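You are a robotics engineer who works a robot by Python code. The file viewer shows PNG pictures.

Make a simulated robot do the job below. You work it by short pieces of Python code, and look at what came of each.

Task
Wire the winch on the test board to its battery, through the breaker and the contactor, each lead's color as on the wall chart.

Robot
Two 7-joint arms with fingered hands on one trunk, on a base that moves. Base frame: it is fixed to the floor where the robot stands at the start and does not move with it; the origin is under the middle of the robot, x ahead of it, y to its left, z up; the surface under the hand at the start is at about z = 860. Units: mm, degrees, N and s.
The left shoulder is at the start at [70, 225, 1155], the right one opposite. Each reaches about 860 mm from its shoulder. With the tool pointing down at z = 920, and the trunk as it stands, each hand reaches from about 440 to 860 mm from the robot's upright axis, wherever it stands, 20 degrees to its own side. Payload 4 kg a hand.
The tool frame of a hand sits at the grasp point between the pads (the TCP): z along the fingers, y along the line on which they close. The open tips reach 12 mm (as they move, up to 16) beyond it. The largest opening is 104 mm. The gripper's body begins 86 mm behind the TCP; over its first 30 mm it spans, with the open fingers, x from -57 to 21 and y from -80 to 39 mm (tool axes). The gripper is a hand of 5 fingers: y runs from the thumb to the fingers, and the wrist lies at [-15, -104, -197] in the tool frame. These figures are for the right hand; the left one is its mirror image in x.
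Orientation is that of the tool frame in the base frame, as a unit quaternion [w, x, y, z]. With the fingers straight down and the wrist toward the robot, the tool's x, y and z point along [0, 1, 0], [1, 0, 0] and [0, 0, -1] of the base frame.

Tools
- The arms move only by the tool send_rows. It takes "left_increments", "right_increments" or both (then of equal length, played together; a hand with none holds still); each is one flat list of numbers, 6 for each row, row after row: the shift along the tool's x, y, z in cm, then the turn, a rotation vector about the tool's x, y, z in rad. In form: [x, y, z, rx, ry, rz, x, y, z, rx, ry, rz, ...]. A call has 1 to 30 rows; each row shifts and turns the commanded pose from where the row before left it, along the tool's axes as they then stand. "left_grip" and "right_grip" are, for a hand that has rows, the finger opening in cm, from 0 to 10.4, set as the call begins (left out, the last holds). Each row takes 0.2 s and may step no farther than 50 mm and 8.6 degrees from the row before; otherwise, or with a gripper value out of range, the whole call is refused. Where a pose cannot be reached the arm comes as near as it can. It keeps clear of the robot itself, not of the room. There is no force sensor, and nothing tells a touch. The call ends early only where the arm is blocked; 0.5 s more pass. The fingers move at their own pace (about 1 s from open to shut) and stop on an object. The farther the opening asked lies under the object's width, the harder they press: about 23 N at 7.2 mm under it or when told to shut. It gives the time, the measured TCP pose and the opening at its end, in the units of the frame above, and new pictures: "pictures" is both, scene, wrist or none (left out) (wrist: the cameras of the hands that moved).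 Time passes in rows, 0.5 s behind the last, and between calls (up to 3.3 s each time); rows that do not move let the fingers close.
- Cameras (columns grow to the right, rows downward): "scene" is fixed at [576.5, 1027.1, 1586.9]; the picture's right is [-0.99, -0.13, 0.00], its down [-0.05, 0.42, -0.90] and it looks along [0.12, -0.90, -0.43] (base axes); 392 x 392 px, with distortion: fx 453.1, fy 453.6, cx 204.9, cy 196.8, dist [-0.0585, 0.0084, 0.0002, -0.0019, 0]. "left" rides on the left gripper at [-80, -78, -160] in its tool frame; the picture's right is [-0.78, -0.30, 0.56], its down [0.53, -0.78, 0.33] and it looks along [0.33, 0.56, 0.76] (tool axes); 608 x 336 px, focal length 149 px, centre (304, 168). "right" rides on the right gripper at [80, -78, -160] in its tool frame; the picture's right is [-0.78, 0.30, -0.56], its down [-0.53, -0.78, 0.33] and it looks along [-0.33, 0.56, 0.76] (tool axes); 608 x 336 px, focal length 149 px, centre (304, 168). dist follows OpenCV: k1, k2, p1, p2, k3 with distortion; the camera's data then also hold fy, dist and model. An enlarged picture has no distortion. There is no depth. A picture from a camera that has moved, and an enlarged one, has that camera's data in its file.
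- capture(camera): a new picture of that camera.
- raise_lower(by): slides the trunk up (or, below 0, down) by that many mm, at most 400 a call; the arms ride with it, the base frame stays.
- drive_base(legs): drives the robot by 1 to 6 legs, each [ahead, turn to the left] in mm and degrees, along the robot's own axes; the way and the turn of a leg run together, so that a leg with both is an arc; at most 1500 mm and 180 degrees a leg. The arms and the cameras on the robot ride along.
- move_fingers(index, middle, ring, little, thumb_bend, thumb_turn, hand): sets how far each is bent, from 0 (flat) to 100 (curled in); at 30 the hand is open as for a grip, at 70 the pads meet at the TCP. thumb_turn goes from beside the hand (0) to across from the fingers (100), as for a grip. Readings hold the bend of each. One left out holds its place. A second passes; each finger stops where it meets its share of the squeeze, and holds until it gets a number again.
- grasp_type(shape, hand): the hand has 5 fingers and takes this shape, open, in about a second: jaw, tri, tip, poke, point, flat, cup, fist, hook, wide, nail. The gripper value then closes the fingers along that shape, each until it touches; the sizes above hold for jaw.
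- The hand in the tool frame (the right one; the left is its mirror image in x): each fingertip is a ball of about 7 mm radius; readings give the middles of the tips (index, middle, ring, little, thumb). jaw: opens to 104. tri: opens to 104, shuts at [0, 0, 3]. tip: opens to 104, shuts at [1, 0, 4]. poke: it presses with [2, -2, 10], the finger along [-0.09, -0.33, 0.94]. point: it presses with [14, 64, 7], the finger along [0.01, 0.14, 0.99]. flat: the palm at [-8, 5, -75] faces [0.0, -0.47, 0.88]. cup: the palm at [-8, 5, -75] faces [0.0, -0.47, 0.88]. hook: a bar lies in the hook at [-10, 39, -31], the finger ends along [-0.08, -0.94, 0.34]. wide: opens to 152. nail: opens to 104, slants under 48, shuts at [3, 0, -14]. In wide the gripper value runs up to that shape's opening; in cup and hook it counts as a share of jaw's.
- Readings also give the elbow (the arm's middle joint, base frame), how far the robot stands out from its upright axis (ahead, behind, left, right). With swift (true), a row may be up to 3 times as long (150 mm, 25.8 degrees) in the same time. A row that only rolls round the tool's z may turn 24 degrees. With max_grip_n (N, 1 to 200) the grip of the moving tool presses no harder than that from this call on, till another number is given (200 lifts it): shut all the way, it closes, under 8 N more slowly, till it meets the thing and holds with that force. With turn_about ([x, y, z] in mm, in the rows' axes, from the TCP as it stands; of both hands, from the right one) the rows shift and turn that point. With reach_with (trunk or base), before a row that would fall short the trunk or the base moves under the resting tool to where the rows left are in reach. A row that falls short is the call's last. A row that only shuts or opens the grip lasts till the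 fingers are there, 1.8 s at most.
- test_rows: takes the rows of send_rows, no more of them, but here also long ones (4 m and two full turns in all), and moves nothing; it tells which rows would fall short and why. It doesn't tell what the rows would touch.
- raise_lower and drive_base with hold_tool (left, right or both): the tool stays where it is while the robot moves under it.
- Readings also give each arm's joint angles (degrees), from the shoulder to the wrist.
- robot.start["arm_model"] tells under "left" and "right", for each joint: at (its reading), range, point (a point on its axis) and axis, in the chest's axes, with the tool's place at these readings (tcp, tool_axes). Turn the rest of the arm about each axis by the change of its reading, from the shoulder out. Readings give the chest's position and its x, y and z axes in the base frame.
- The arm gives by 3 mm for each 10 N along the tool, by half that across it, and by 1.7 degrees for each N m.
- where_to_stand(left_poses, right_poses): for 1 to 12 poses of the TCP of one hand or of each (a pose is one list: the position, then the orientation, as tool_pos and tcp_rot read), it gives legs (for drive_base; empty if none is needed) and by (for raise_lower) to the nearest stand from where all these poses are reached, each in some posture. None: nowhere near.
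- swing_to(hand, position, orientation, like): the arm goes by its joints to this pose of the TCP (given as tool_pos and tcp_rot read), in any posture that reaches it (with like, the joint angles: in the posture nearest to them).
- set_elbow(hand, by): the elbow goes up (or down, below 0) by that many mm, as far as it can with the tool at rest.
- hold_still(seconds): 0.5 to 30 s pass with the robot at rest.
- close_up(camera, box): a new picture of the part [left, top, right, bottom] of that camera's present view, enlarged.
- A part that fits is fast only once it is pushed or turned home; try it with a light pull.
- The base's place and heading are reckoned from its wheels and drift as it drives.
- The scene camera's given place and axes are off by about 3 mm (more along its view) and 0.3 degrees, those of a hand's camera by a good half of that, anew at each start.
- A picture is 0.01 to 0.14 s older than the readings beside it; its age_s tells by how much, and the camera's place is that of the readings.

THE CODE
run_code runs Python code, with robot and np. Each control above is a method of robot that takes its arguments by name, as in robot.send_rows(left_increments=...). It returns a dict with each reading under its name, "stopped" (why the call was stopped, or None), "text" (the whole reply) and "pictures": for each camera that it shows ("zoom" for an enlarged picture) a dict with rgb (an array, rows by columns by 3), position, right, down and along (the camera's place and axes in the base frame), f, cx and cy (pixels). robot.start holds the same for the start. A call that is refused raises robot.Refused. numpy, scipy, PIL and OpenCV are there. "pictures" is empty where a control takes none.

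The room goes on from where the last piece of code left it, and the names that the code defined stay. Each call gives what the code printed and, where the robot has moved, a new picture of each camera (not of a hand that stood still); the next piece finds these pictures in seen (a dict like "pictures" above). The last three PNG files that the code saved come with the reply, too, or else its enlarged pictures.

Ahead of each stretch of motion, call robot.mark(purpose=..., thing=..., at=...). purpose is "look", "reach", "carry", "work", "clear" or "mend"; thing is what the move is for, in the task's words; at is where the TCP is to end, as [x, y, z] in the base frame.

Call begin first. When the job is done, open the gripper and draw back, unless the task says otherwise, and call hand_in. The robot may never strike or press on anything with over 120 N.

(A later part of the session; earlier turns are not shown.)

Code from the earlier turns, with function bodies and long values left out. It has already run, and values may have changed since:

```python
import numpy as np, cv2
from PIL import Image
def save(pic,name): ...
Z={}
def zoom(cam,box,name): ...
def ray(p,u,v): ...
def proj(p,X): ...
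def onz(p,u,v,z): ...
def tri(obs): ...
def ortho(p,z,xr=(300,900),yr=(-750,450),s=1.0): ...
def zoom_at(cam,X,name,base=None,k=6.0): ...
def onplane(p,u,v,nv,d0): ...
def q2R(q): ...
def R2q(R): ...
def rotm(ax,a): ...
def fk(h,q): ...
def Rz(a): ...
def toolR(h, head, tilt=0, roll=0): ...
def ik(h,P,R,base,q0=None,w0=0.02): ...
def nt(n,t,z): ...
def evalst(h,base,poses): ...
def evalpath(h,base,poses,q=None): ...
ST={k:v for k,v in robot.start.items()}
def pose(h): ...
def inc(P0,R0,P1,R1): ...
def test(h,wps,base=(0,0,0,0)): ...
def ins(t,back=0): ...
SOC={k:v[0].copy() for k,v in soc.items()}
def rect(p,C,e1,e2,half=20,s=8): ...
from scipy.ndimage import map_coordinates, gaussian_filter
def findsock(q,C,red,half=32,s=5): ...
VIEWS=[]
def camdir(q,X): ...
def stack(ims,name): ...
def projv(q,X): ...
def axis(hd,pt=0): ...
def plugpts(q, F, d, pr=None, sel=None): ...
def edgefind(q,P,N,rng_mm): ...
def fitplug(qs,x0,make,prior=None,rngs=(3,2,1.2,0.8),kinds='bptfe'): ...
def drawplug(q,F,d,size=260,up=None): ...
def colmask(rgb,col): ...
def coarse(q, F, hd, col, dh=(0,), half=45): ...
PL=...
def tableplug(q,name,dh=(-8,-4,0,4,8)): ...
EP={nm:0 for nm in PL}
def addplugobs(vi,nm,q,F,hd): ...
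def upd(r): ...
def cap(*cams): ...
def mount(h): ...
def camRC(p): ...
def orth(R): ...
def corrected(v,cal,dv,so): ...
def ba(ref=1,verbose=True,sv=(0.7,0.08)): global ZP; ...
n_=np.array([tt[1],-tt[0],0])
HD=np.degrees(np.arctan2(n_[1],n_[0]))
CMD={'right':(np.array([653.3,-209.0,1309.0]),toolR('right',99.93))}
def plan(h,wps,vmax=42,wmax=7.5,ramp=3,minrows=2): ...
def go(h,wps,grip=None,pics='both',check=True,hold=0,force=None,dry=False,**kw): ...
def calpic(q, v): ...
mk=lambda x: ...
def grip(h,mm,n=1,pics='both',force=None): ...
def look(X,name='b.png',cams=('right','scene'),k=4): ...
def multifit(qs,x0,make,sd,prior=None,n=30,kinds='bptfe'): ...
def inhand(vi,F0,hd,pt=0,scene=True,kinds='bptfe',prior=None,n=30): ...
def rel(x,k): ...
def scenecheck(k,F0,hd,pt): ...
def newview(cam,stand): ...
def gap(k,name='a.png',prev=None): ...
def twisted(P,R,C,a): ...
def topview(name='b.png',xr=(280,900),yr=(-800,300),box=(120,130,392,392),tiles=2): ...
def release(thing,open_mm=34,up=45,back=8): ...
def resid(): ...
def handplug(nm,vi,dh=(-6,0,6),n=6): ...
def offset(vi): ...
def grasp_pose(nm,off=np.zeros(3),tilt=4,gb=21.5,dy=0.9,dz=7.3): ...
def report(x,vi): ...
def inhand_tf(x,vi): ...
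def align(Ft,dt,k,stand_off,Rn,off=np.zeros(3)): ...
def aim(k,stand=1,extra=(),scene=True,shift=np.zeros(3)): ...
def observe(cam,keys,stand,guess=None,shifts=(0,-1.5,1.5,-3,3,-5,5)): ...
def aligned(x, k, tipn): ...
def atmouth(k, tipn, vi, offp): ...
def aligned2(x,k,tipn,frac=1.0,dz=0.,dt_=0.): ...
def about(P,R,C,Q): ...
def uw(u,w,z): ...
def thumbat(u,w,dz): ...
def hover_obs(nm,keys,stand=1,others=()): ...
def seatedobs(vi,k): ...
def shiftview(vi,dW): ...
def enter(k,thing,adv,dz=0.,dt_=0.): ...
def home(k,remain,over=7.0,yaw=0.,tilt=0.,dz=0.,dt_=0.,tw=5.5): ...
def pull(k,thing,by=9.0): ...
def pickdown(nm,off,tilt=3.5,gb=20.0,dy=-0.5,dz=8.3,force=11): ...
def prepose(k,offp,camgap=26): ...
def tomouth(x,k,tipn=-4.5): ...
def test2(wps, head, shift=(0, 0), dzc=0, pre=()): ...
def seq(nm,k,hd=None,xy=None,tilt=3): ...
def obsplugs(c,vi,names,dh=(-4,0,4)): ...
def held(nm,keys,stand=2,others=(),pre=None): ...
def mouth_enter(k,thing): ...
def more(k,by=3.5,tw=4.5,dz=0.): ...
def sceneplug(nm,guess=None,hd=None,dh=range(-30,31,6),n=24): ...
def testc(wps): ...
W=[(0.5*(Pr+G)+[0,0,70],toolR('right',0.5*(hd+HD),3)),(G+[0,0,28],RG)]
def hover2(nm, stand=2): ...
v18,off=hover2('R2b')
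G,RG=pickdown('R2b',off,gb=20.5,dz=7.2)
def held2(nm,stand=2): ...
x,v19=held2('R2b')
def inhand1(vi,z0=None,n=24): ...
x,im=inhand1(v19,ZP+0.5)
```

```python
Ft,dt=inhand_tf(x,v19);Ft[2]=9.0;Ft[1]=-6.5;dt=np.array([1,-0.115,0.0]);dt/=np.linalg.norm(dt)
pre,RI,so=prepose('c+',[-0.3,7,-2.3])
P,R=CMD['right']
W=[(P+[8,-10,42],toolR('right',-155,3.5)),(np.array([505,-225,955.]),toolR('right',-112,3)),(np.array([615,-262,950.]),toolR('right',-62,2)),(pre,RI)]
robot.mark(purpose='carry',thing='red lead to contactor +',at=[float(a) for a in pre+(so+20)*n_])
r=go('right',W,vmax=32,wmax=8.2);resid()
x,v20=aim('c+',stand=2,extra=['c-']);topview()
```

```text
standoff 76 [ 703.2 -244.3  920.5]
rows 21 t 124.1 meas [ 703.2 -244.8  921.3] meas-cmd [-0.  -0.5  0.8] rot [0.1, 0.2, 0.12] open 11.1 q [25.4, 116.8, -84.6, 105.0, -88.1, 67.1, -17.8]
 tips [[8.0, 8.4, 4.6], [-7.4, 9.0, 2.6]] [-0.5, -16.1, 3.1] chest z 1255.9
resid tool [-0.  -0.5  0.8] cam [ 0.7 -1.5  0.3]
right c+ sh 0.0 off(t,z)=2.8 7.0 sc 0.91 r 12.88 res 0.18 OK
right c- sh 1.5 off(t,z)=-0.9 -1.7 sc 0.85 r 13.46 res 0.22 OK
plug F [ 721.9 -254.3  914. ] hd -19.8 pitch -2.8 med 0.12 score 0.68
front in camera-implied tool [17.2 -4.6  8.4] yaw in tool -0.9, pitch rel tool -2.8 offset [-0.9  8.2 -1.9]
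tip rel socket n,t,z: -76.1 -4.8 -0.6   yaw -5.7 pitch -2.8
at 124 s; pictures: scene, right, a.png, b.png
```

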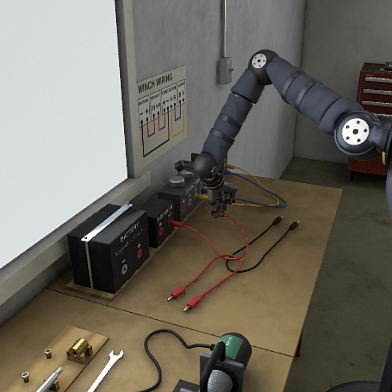

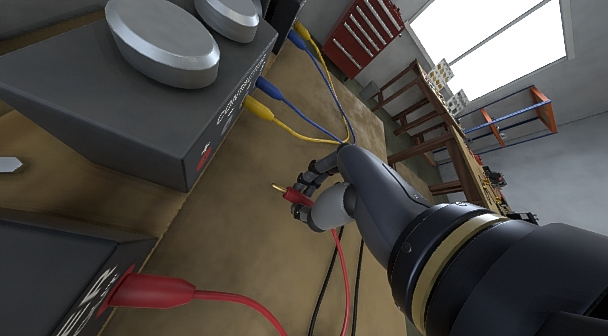

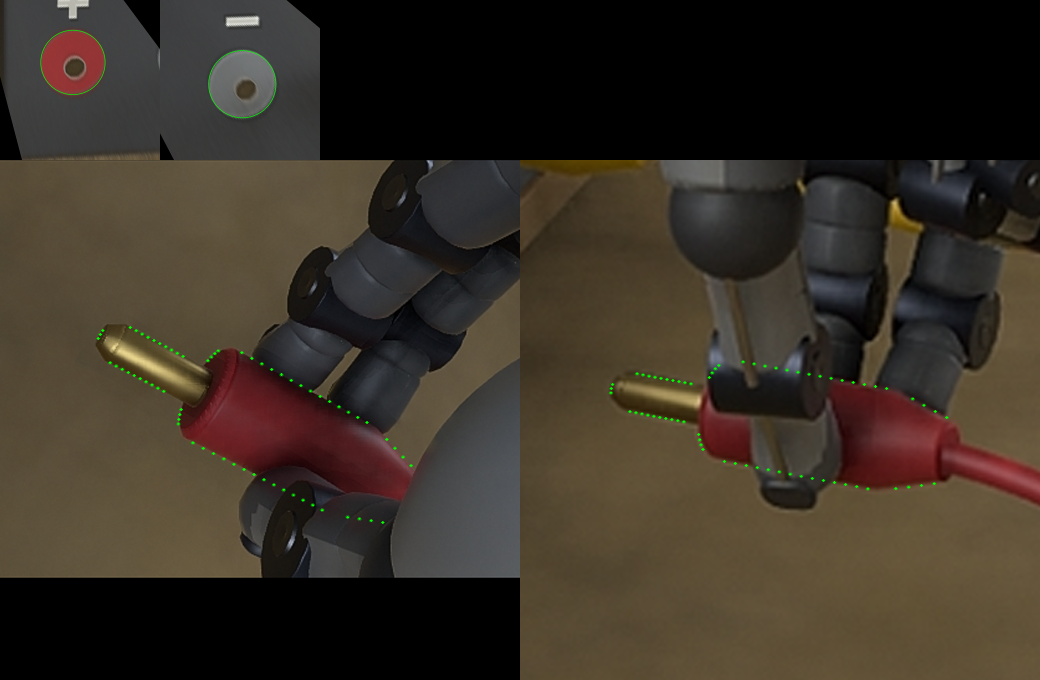

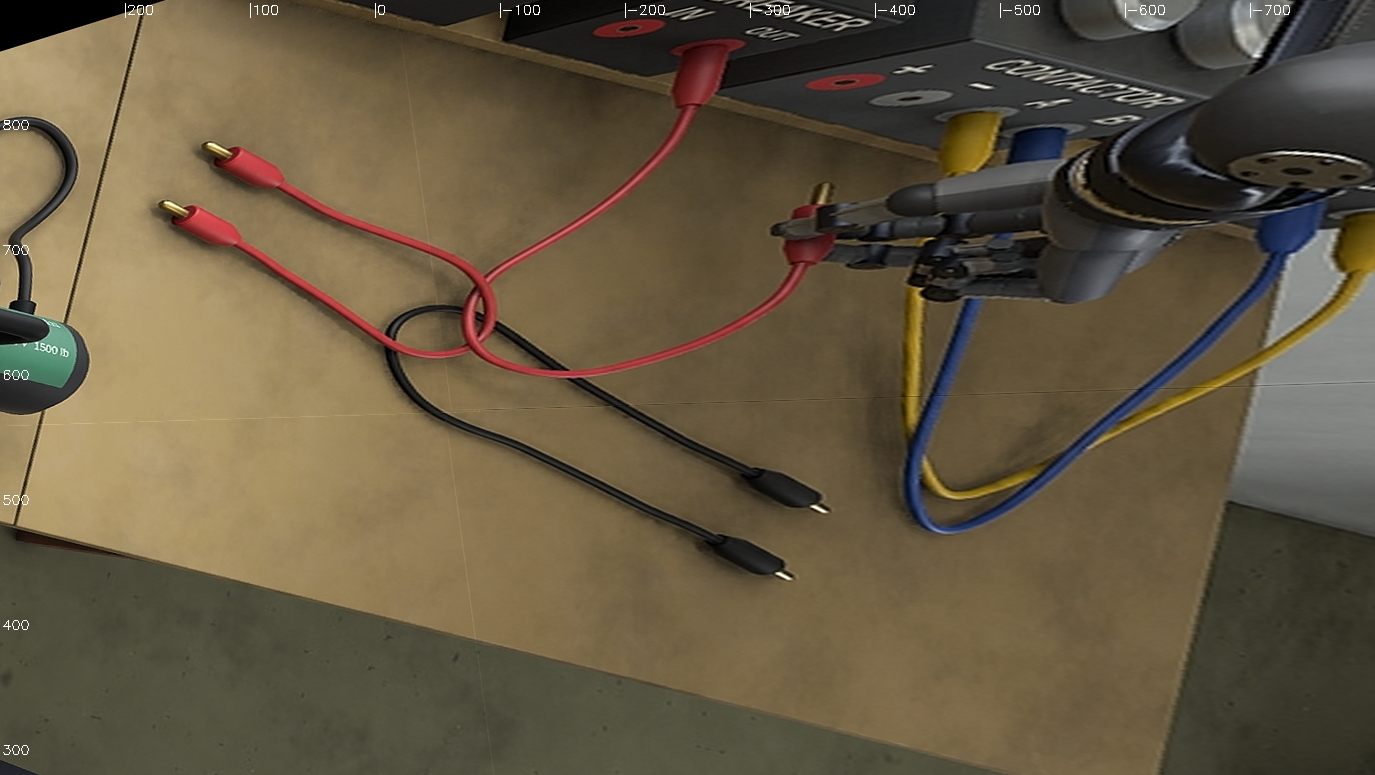

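```python
COL='R'
_edge0=edgefind
def edgefind(q,P,N,rng_mm):
    e,Nn,ok,sc=_edge0(q,P,N,rng_mm)
    if COL not in('R','K'): return e,Nn,ok,sc
    lab=q['lab'];U=projv(q,P);R=max(2.0,rng_mm*sc);ss=np.arange(-R,R+.01,.25);XY=U[:,None]+ss[None,:,None]*Nn[:,None]
    if COL=='R':
        if 'ch' not in q:
            f=cv2.GaussianBlur(q['rgb'].astype(np.float32),(0,0),0.7);q['ch']=f[...,0]-0.5*(f[...,1]+f[...,2])-0.6*(f[...,1]-f[...,2])
        ch=q['ch']
    else:
        if 'chk' not in q:
            f=cv2.GaussianBlur(q['rgb'].astype(np.float32),(0,0),0.7);q['chk']=-(f[...,0]-f[...,2])*1.5-0.5*f.mean(2)
        ch=q['chk']
    pr=map_coordinates(ch,[XY[...,1],XY[...,0]],order=1,mode='nearest');g=-np.gradient(gaussian_filter(pr,(0,2)),axis=1)
    i=np.argmax(g*np.exp(-0.5*(ss/R)**2),1);H,W=ch.shape;ins=(U[:,0]>2)&(U[:,0]<W-3)&(U[:,1]>2)&(U[:,1]<H-3)
    e2=U+ss[i][:,None]*Nn;ok2=ins&(g[np.arange(len(i)),i]>0.5)&(i>0)&(i<len(ss)-1)
    sl=np.isin(KINDS,['b','t','f']);e[sl]=e2[sl];ok[sl]=ok2[sl];return e,Nn,ok,sc
KINDS=plugpts(Z['ih_r'],x[:3],axis(x[3],x[4]))[2]
qs=[calpic(Z['ih_r'],VIEWS[v20]),calpic(Z['ih_s'],VIEWS[2])]
x,med,sc=multifit(qs,x+[0,0,0,3,0],lambda x:(x[:3],axis(x[3],x[4])),[1,1,1,3,3],None,20);print(x,med,sc);report(x,v20);rel(x,'c+')
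stack([np.hstack([drawplug(q,x[:3],axis(x[3],x[4]),800) for q in qs])],'a.png')
```

```text
[ 721.8 -254.2  914.   -19.8   -2.8] 0.13935783291019582 0.6004640080783614
front in camera-implied tool [17.2 -4.6  8.3] yaw in tool -0.8, pitch rel tool -2.8 offset [-0.9  8.2 -1.9]
tip rel socket n,t,z: -76.2 -4.8 -0.6   yaw -5.7 pitch -2.8
at 124 s; pictures: a.png
```

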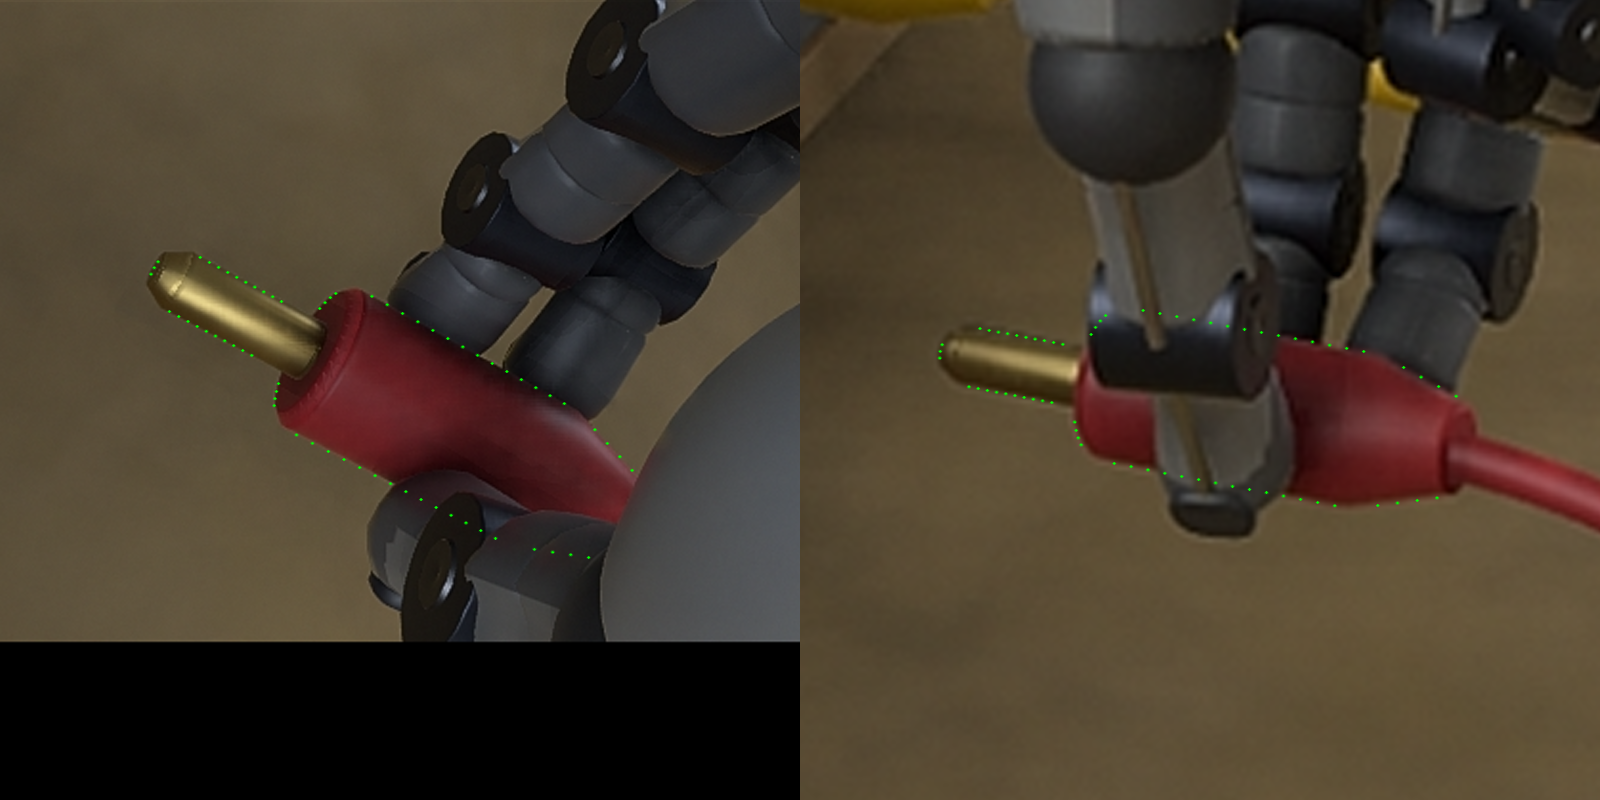

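```python
Ft,dt=inhand_tf(x,v20)
g0=mouth_enter('c+','press red plug into contactor +')
```

```text
rows 5 t 125.4 meas [ 772.3 -261.   917.9] meas-cmd [ 0.2 -0.2 -1.1] rot [0.06, 0.39, 0.3] open 10.9 q [26.3, 112.5, -83.2, 93.0, -91.0, 67.1, -27.1]
 tips [[8.0, 8.4, 4.6], [-7.4, 9.0, 2.6]] [0.0, -16.6, 2.9] chest z 1255.7
resid tool [ 0.2 -0.2 -1.1] cam [ 0.1  1.8 -0.8]
scene: shift along n -0.1, across -1.0 (dir [-0.48, 0.87]), pitch 1.6 score 0.69 | tip rel socket n -4.6 across -0.5
across -0.45413045753328185
rows 3 t 126.7 meas [ 781.7 -262.6  919.2] meas-cmd [-0.7  0.8 -0.2] rot [-0.07, 0.3, 0.42] open 10.9 q [26.3, 111.7, -82.8, 90.6, -90.5, 67.4, -28.6]
 tips [[6.9, 10.1, 4.5], [-7.4, 9.0, 2.6]] [0.0, -16.6, 2.9] chest z 1255.7
at 127 s; pictures: scene, right, a.png
```

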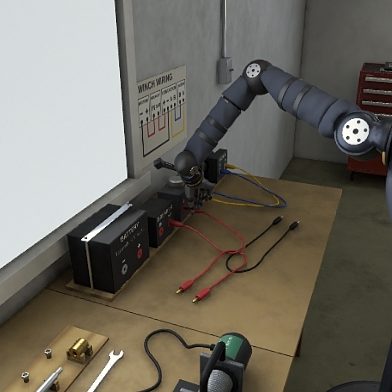

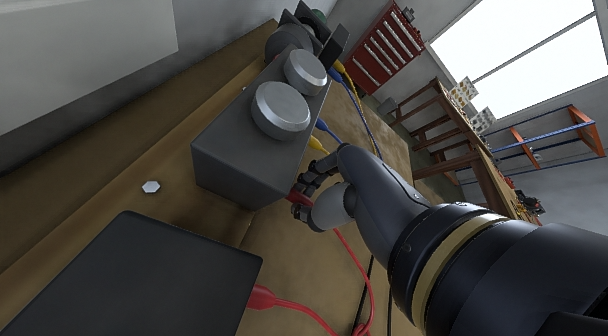

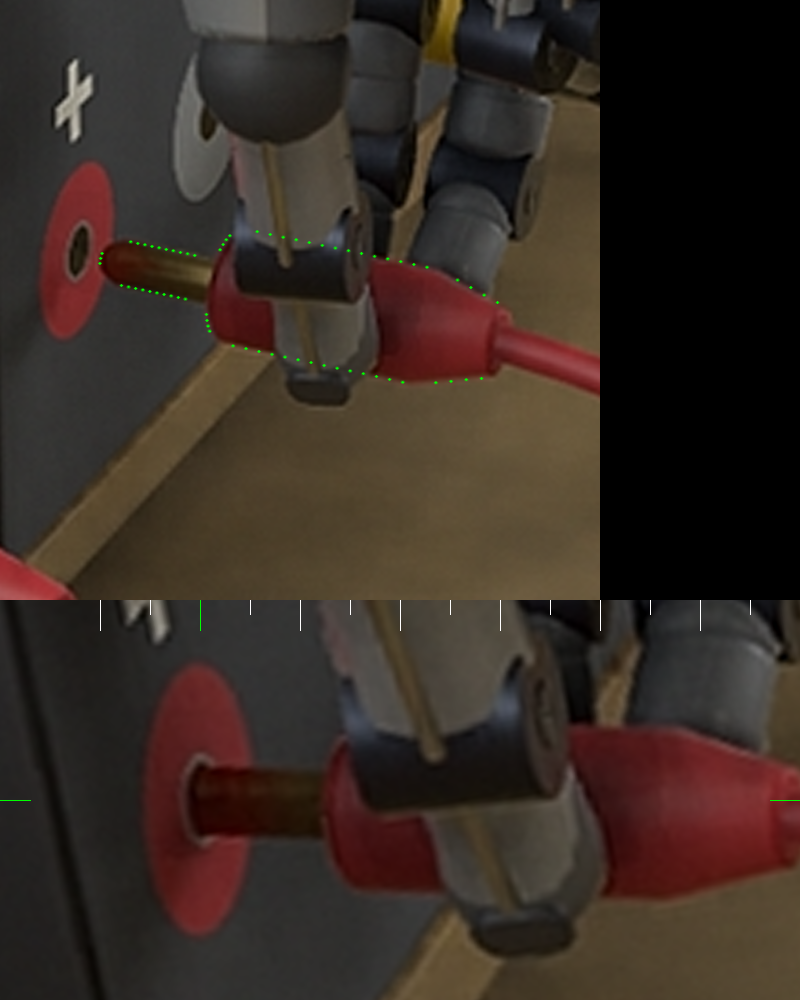

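```python
g1=home('c+',15.3,over=7.5,yaw=-3,tilt=4,dz=0.3);stack([g0,g1],'a.png')
```

```text
rows 8 t 128.8 meas [ 797.9 -268.3  919.9] meas-cmd [-6.   0.5  0.2] rot [-0.3, 0.62, 0.13] open 6.3 q [25.4, 110.0, -81.8, 87.3, -91.0, 67.6, -25.2]
 tips [[11.5, 8.7, 4.5], [-8.9, 10.4, 4.4]] [-1.4, -16.3, 2.6] chest z 1255.9
at 129 s; pictures: scene, right, a.png
```

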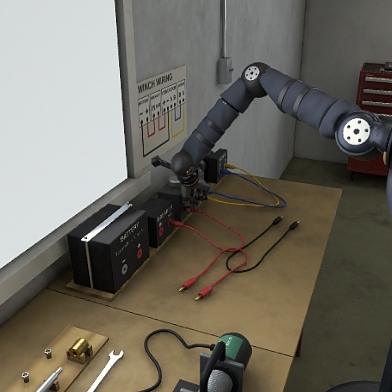

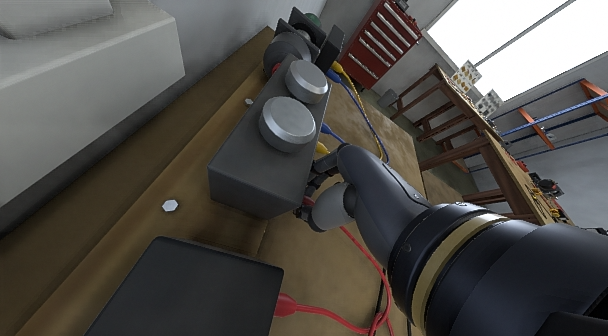

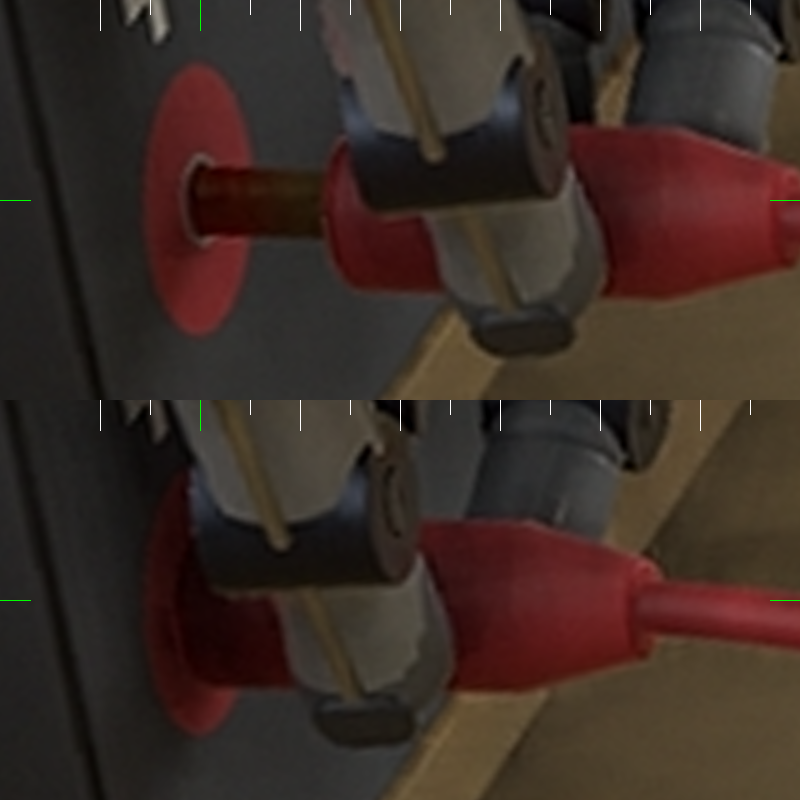

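```python
g2=pull('c+','light pull on red plug in contactor +',by=9.5);topview()
stack([g1,g2],'a.png')
```

```text
rows 3 t 129.8 meas [ 795.4 -267.7  918.8] meas-cmd [ 0.7 -1.3 -0.9] rot [-0.38, 0.17, 0.36] open 6.2 q [25.2, 110.7, -81.9, 89.0, -91.7, 67.0, -23.7]
 tips [[13.3, 8.2, 4.2], [-8.9, 10.4, 4.4]] [0.0, -16.5, 3.4] chest z 1254.8
at 130 s; pictures: scene, b.png, a.png
```

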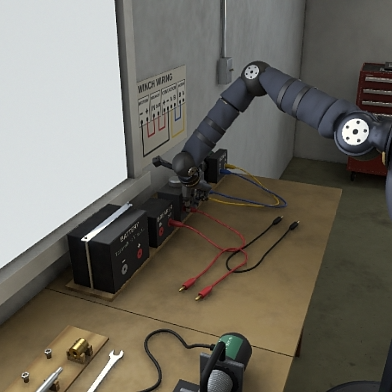

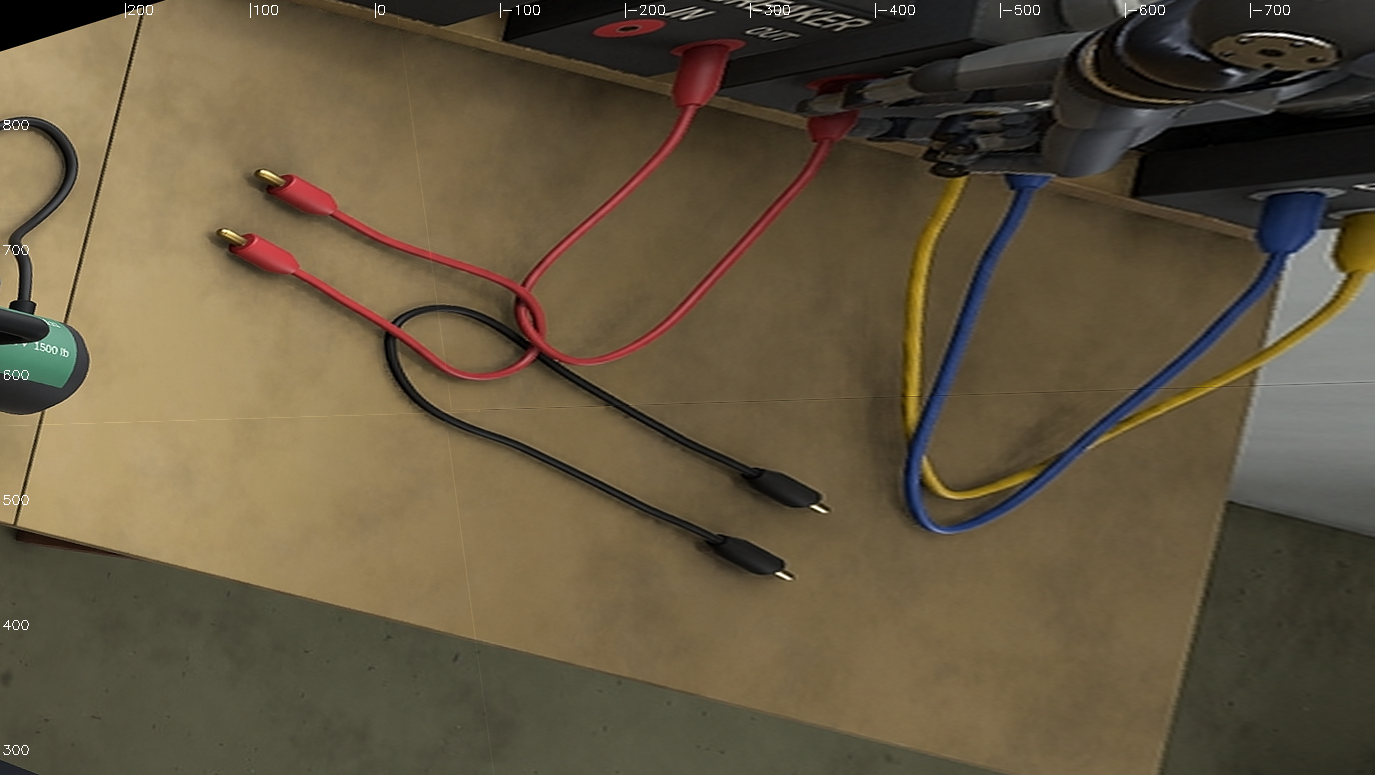

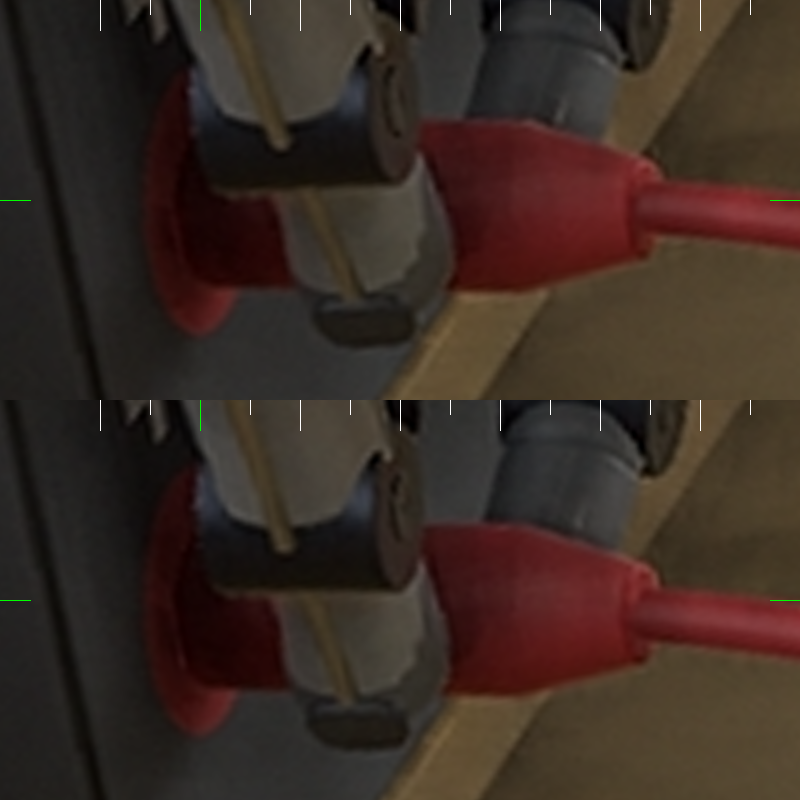

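```python
EP['R1a']+=1;EP['R1b']+=1
ims=[sceneplug('R1a',[755,78],67,dh=(-6,0,6),n=14),sceneplug('R1b',[707,110],67,dh=(-6,0,6),n=14)];Image.fromarray(np.hstack(ims)).save('c.png')
off=np.array([2,3,-2.3]);G,RG=grasp_pose('R1a',off,tilt=3.5,gb=21,dy=-0.5,dz=7.6);hd=PL['R1a'][1]
P,R=CMD['right'];Pr=P+[0,0,45]-10*n_
W=[(0.5*(Pr+G)+[-15,0,50],toolR('right',0.5*(hd+HD),4)),(G+[0,0,28],RG)]
pre=SOC['in']-103*n_+[0,6,7]
W2=[(G,RG),(G+[0,-10,45],RG),(pre,toolR('right',HD-5,3)),(pre+92*n_,toolR('right',HD-5,3))]
t=testc([(Pr,R)]+W+W2);print(t);assert 'every' in t
release('red plug in contactor +',open_mm=34,back=10)
robot.mark(purpose='reach',thing='red lead for breaker IN',at=[float(a) for a in G])
r=go('right',W,vmax=42,wmax=8.2);resid()
stack([gap('c+')],'b.png')
v21,off=hover_obs('R1a',['bat-','bat+','in','c-'],stand=2)
```

```text
R1a [752.1  81.7 866.2] hd 62.0 coarse 0.89 score 0.80
R1b [705.2 112.1 866.2] hd 62.0 coarse 0.89 score 0.81
every row is in reach
released t 132.3 open 32.8 [ 0.6 -1.7 -2.2]
rows 13 t 135.3 meas [741.8  64.1 895.9] meas-cmd [-2.9 -1.8 -3.6] rot [-0.26, 0.26, 0.16] open 32.8 q [18.7, 89.0, -50.2, 118.8, -139.8, 83.9, -47.2]
 tips [[9.1, 24.3, 3.7], [-7.6, 24.0, 3.9]] [-0.4, -26.1, 2.8] chest z 1252.6
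resid tool [-2.9 -1.8 -3.6] cam [-3.3  0.9 -2.1]
right bat- sh 0.0 off(t,z)=0.6 0.5 sc 0.95 r 13.65 res 0.00 OK
right bat+ sh 0.0 off(t,z)=0.5 0.6 sc 0.95 r 13.65 res 0.01 OK
right in sh 0.0 off(t,z)=0.5 0.7 sc 0.95 r 13.60 res 0.05 OK
right c- sh 0.0 off(t,z)=0.7 0.8 sc 0.79 r 13.45 res 0.08 OK
hand R1a [751.9  82.6 866.2] hd 61.9 coarse 0.96 score 0.75
R1a [752.1  81.6 866.2] hd 61.9 coarse 0.87 score 0.79
offset [0.3 2.  1.2] ZP 866.2257572444853
at 135 s; pictures: scene, right, c.png, b.png, a.png
```

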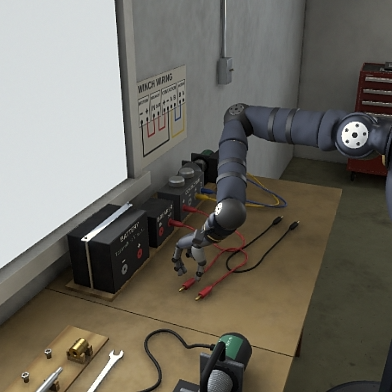

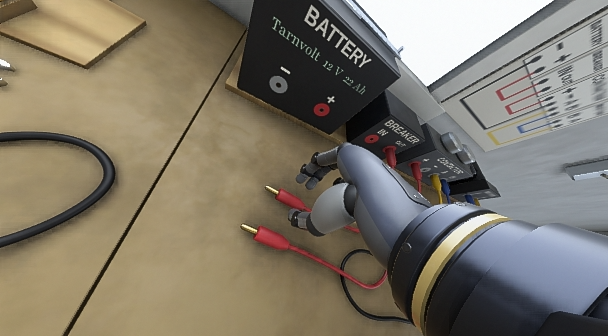

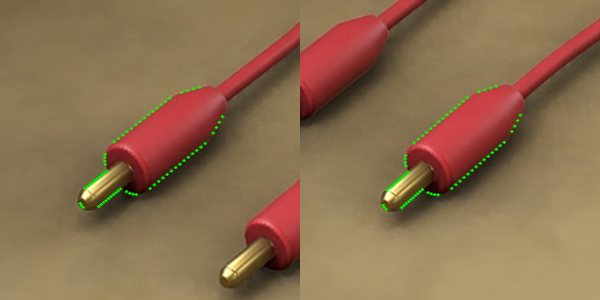

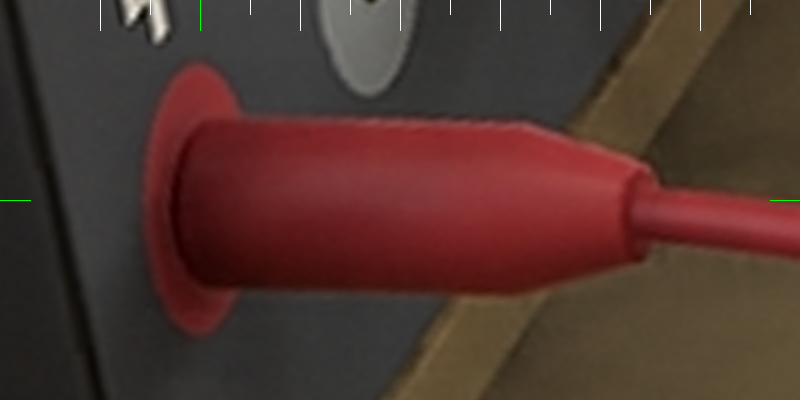

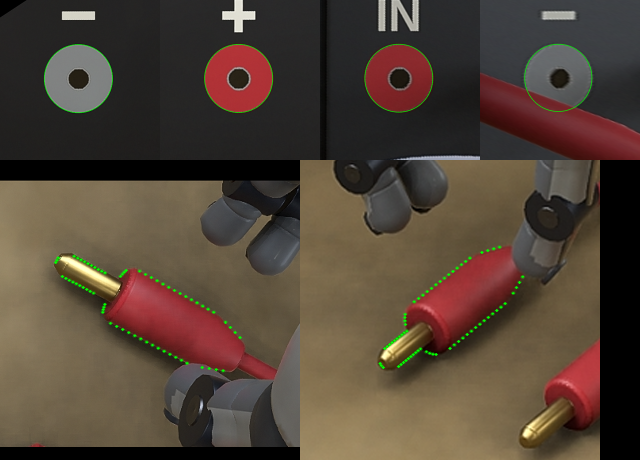

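```python
def pickdown(nm,off,tilt=3.5,gb=21.0,dy=-0.5,dz=7.6,force=11):
    G,RG=grasp_pose(nm,off,tilt=tilt,gb=gb,dy=dy,dz=dz);print('G',G)
    go('right',[(G+[0,0,14],RG),(G,RG)],vmax=14,ramp=1.5,pics='wrist');e=resid()
    zr=G[2]+e[2];corr=0.
    if zr>873.9 and e[2]<2.2: corr=872.8-zr;print('lowering by',corr)
    go('right',[(G+[0,0,corr],RG)],minrows=1,ramp=1,hold=3,grip=0,force=force,check=False);return G,RG
G,RG=pickdown('R1a',off)
x,v22=held('R1a',['bat-','bat+','in'])
```

```text
G [742.8  65.8 875.1]
rows 3 t 136.3 meas [739.7  67.  872.9] meas-cmd [-3.1  1.2 -2.2] rot [-0.2, 0.17, 0.14] open 32.8 q [17.5, 85.9, -51.4, 116.6, -142.7, 83.3, -46.1]
 tips [[9.1, 24.3, 3.7], [-7.6, 24.0, 3.9]] [-0.4, -26.1, 2.8] chest z 1252.6
resid tool [-3.1  1.2 -2.2] cam [-4.3  1.7 -1.3]
rows 4 t 138.2 meas [740.2  67.1 872.6] meas-cmd [-2.6  1.3 -2.5] rot [-0.2, 0.17, 0.14] open 11.0 q [17.5, 85.9, -51.4, 116.5, -142.7, 83.3, -46.1]
 tips [[8.6, 12.1, 3.5], [-8.0, 13.4, 3.5]] [0.1, -14.6, 2.4] chest z 1252.6
right bat- sh 0.0 off(t,z)=-1.8 -0.9 sc 0.95 r 13.70 res 0.00 OK
right bat+ sh 0.0 off(t,z)=-2.2 -0.7 sc 0.94 r 13.71 res 0.02 OK
right in sh 0.0 off(t,z)=-2.9 -0.4 sc 0.95 r 13.67 res 0.03 OK
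plug F [749.1  83.6 866.7] hd 65.1 pitch -1.7 med 0.12 score 0.66
front in camera-implied tool [17.6 -3.3  9.5] yaw in tool -3.3, pitch rel tool -5.2 offset [-0.7 -0.2  0. ]
at 138 s; pictures: scene, right, a.png
```

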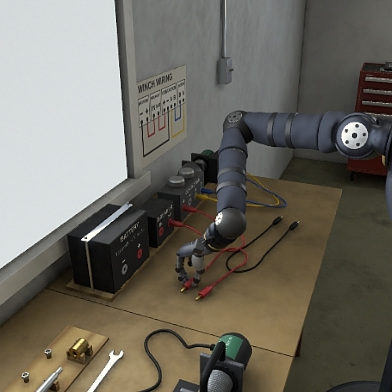

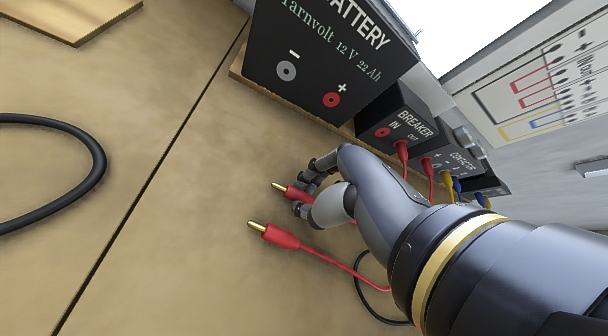

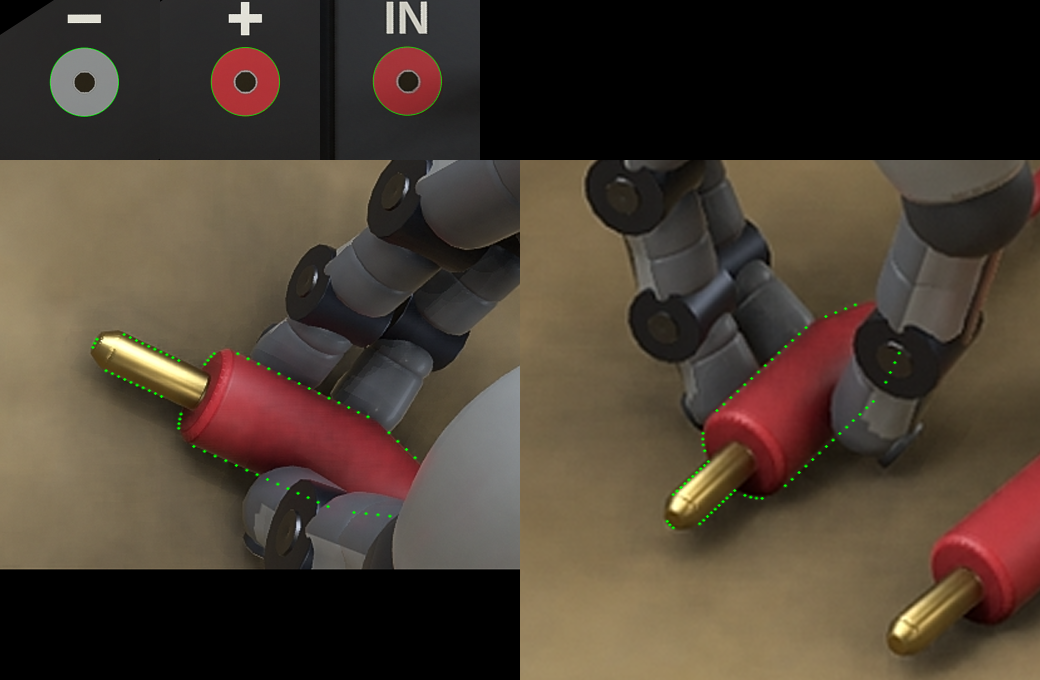

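```python
Ft,dt=inhand_tf(x,v22)
pre,RI,so=prepose('in',[-0.6,7,-2.0])
P,R=CMD['right']
W=[(P+[2,-8,42],toolR('right',57,4)),(0.5*(P+pre)+[0,0,40],toolR('right',18,4.5)),(pre,RI)]
robot.mark(purpose='carry',thing='red lead to breaker IN',at=[float(a) for a in pre+(so+20)*n_])
r=go('right',W,vmax=28,wmax=8);resid()
x,v23=aim('in',stand=2,extra=['bat+']);topview()
```

```text
standoff 57 [761.8 -86.3 919.5]
rows 14 t 141.4 meas [761.4 -86.7 920.5] meas-cmd [-0.4 -0.4  1. ] rot [0.18, 0.31, 0.3] open 10.7 q [19.3, 98.4, -53.0, 99.1, -96.1, 91.9, -4.8]
 tips [[9.1, 12.1, 5.4], [-8.0, 13.4, 3.5]] [0.1, -14.6, 2.4] chest z 1252.6
resid tool [-0.4 -0.4  1. ] cam [ 0.   0.9 -0.7]
right in sh 0.0 off(t,z)=2.4 2.4 sc 0.91 r 13.37 res 0.07 OK
right bat+ sh 0.0 off(t,z)=0.2 2.5 sc 0.79 r 13.44 res 0.09 OK
plug F [782.5 -96.  913.4] hd -14.2 pitch -0.2 med 0.09 score 0.64
front in camera-implied tool [18.1 -3.3  9. ] yaw in tool -3.1, pitch rel tool -5.4 offset [-1.8  7.3 -1.3]
tip rel socket n,t,z: -55.4 -0.1 -0.3   yaw -0.1 pitch -0.2
at 141 s; pictures: scene, right, a.png, b.png
```

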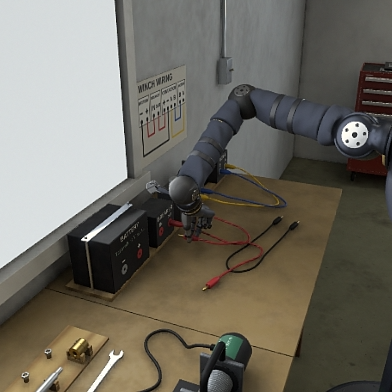

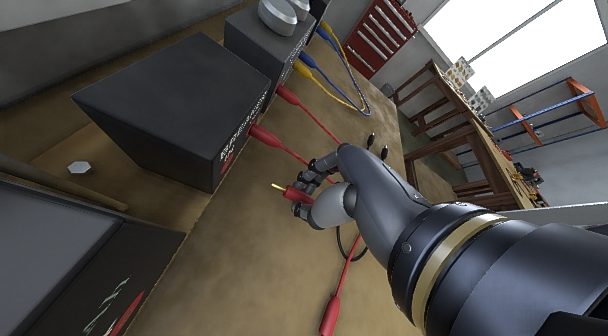

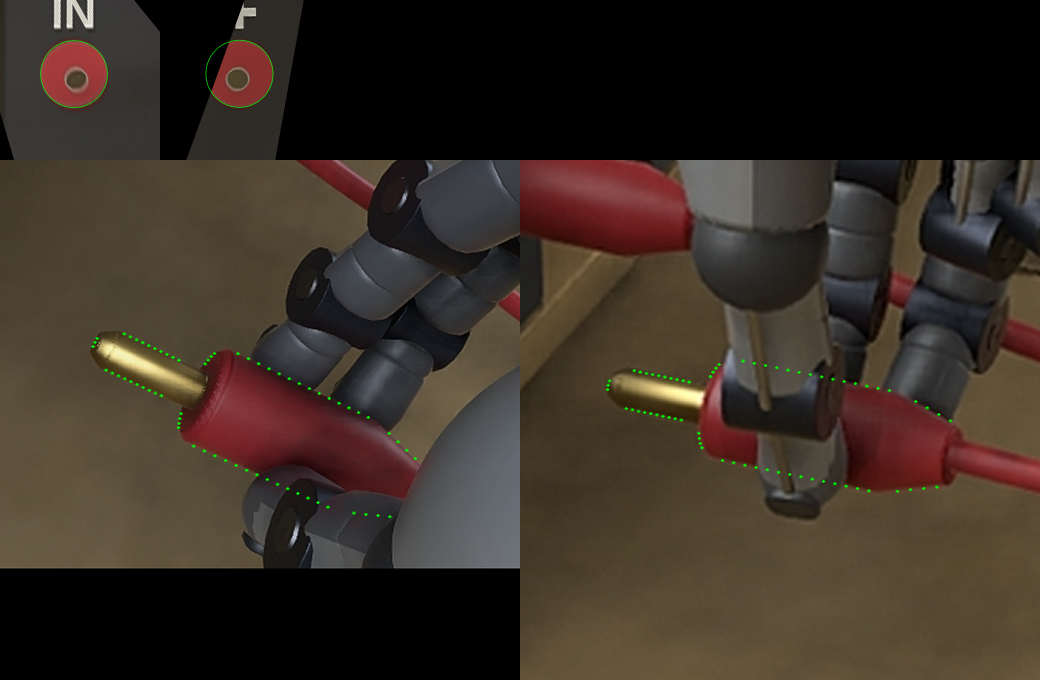

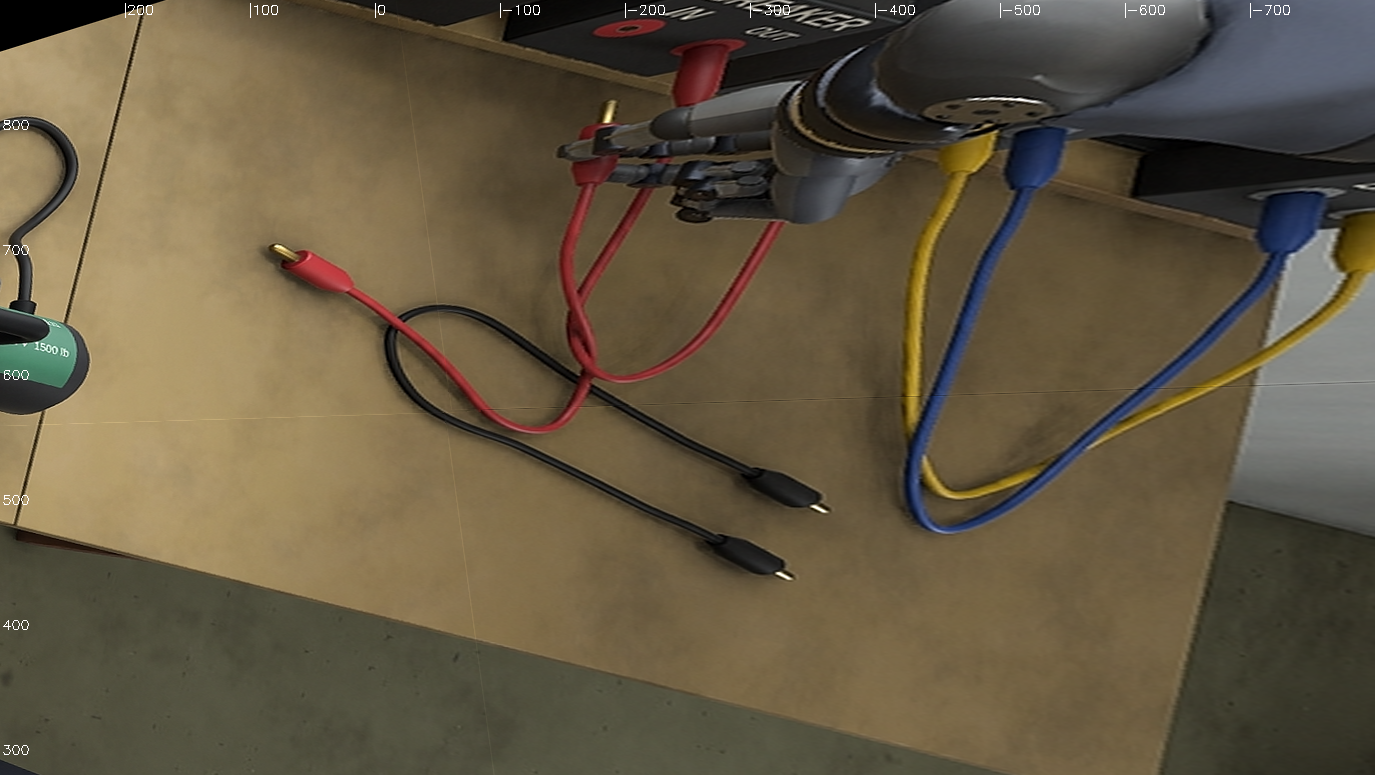

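```python
Ft,dt=inhand_tf(x,v23)
g0=mouth_enter('in','press red plug into breaker IN')
```

```text
rows 4 t 142.6 meas [811.2 -98.6 920.1] meas-cmd [0.  0.1 0.5] rot [0.27, 0.11, 0.4] open 10.7 q [19.7, 94.9, -50.4, 87.5, -98.9, 93.6, -14.1]
 tips [[8.3, 10.2, 5.4], [-8.0, 13.4, 3.5]] [0.1, -14.6, 2.4] chest z 1252.6
resid tool [0.  0.1 0.5] cam [-2.4 -0.2  1.2]
scene: shift along n 1.4, across 0.3 (dir [-0.54, 0.84]), pitch -0.0 score 0.59 | tip rel socket n -3.1 across 0.3
across 0.2699230173057957
rows 3 t 143.5 meas [ 820.  -100.6  917.4] meas-cmd [ 0.   0.3 -2. ] rot [0.16, 0.13, 0.39] open 10.8 q [19.8, 94.0, -50.0, 85.2, -99.7, 93.8, -15.7]
 tips [[8.1, 11.1, 4.8], [-8.2, 13.0, 1.8]] [0.1, -14.6, 2.4] chest z 1252.6
at 144 s; pictures: scene, right, a.png
```

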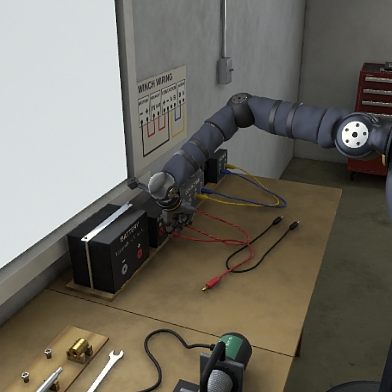

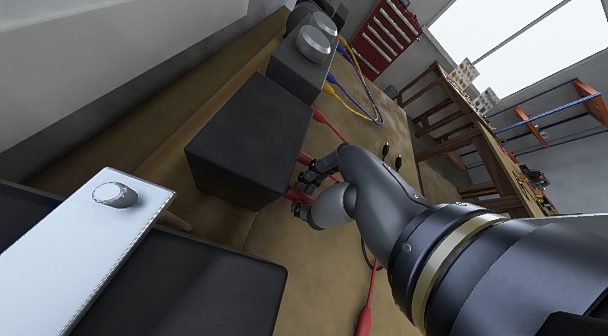

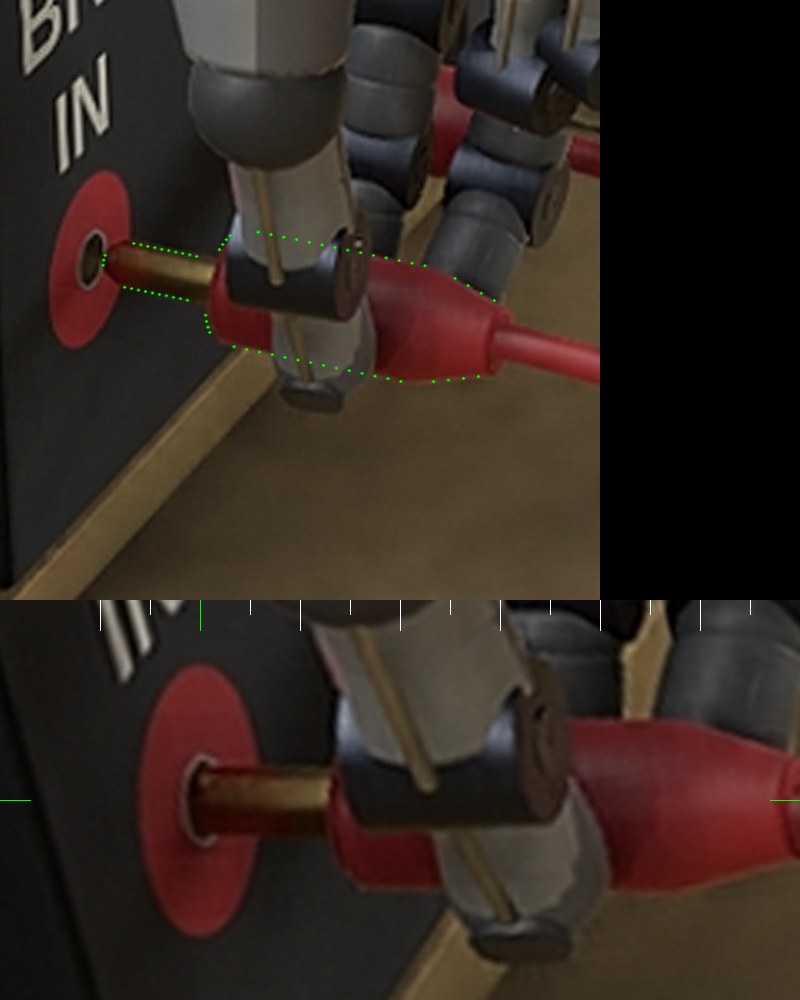

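```python
g1=home('in',15.3,over=7.5,yaw=0,tilt=3,dz=0.1);stack([g0,g1],'a.png')
```

```text
rows 8 t 145.6 meas [ 836.3 -105.2  918.4] meas-cmd [-5.5  1.1 -1.1] rot [-0.31, 0.44, 0.12] open 9.5 q [19.5, 92.3, -48.7, 82.3, -103.0, 94.3, -16.0]
 tips [[7.6, 11.7, 3.9], [-10.5, 11.7, 2.5]] [-0.8, -12.5, 3.4] chest z 1253.0
at 146 s; pictures: scene, right, a.png
```

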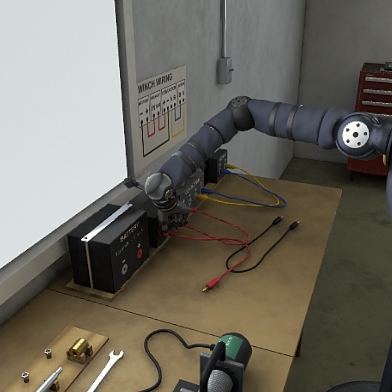

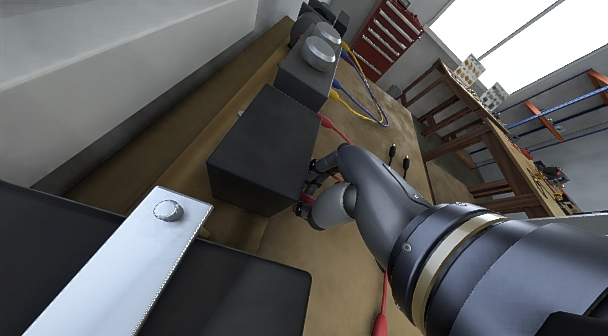

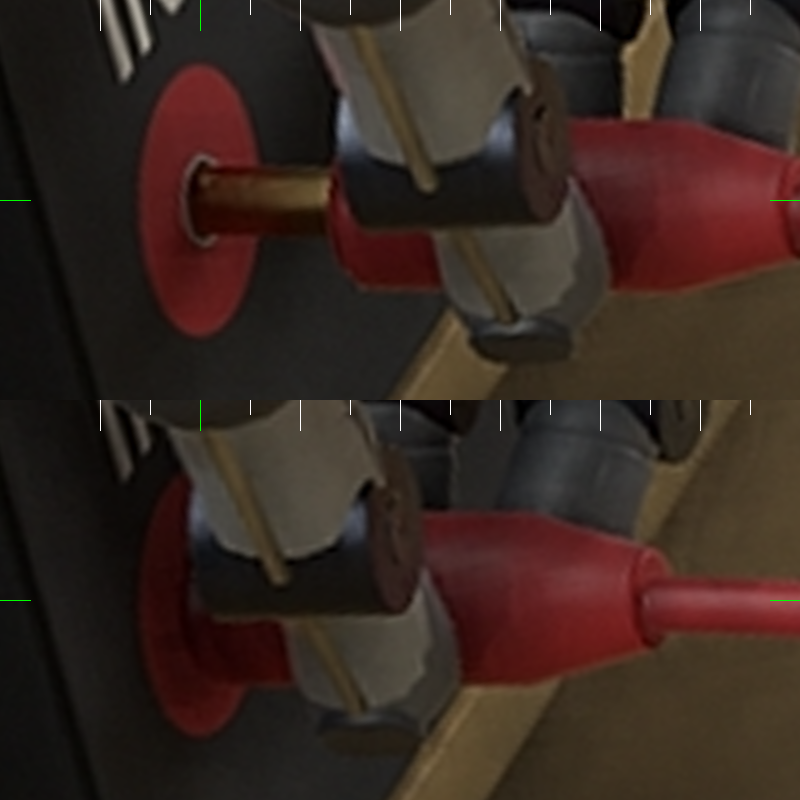

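```python
OFFK=np.array([-1.8,7.3,-2.8])
g2=more('in',by=2.5,tw=3);stack([g1,g2],'a.png')
```

```text
rows 3 t 146.6 meas [ 836.6 -106.5  918.4] meas-cmd [-7.6  0.4 -1.1] rot [-0.15, 0.88, 0.46] open 9.4 q [19.5, 92.3, -48.5, 81.8, -102.8, 94.2, -16.8]
 tips [[7.6, 11.7, 3.9], [-11.0, 11.6, 2.4]] [-2.4, -14.0, 3.4] chest z 1253.0
at 147 s; pictures: scene, a.png
```

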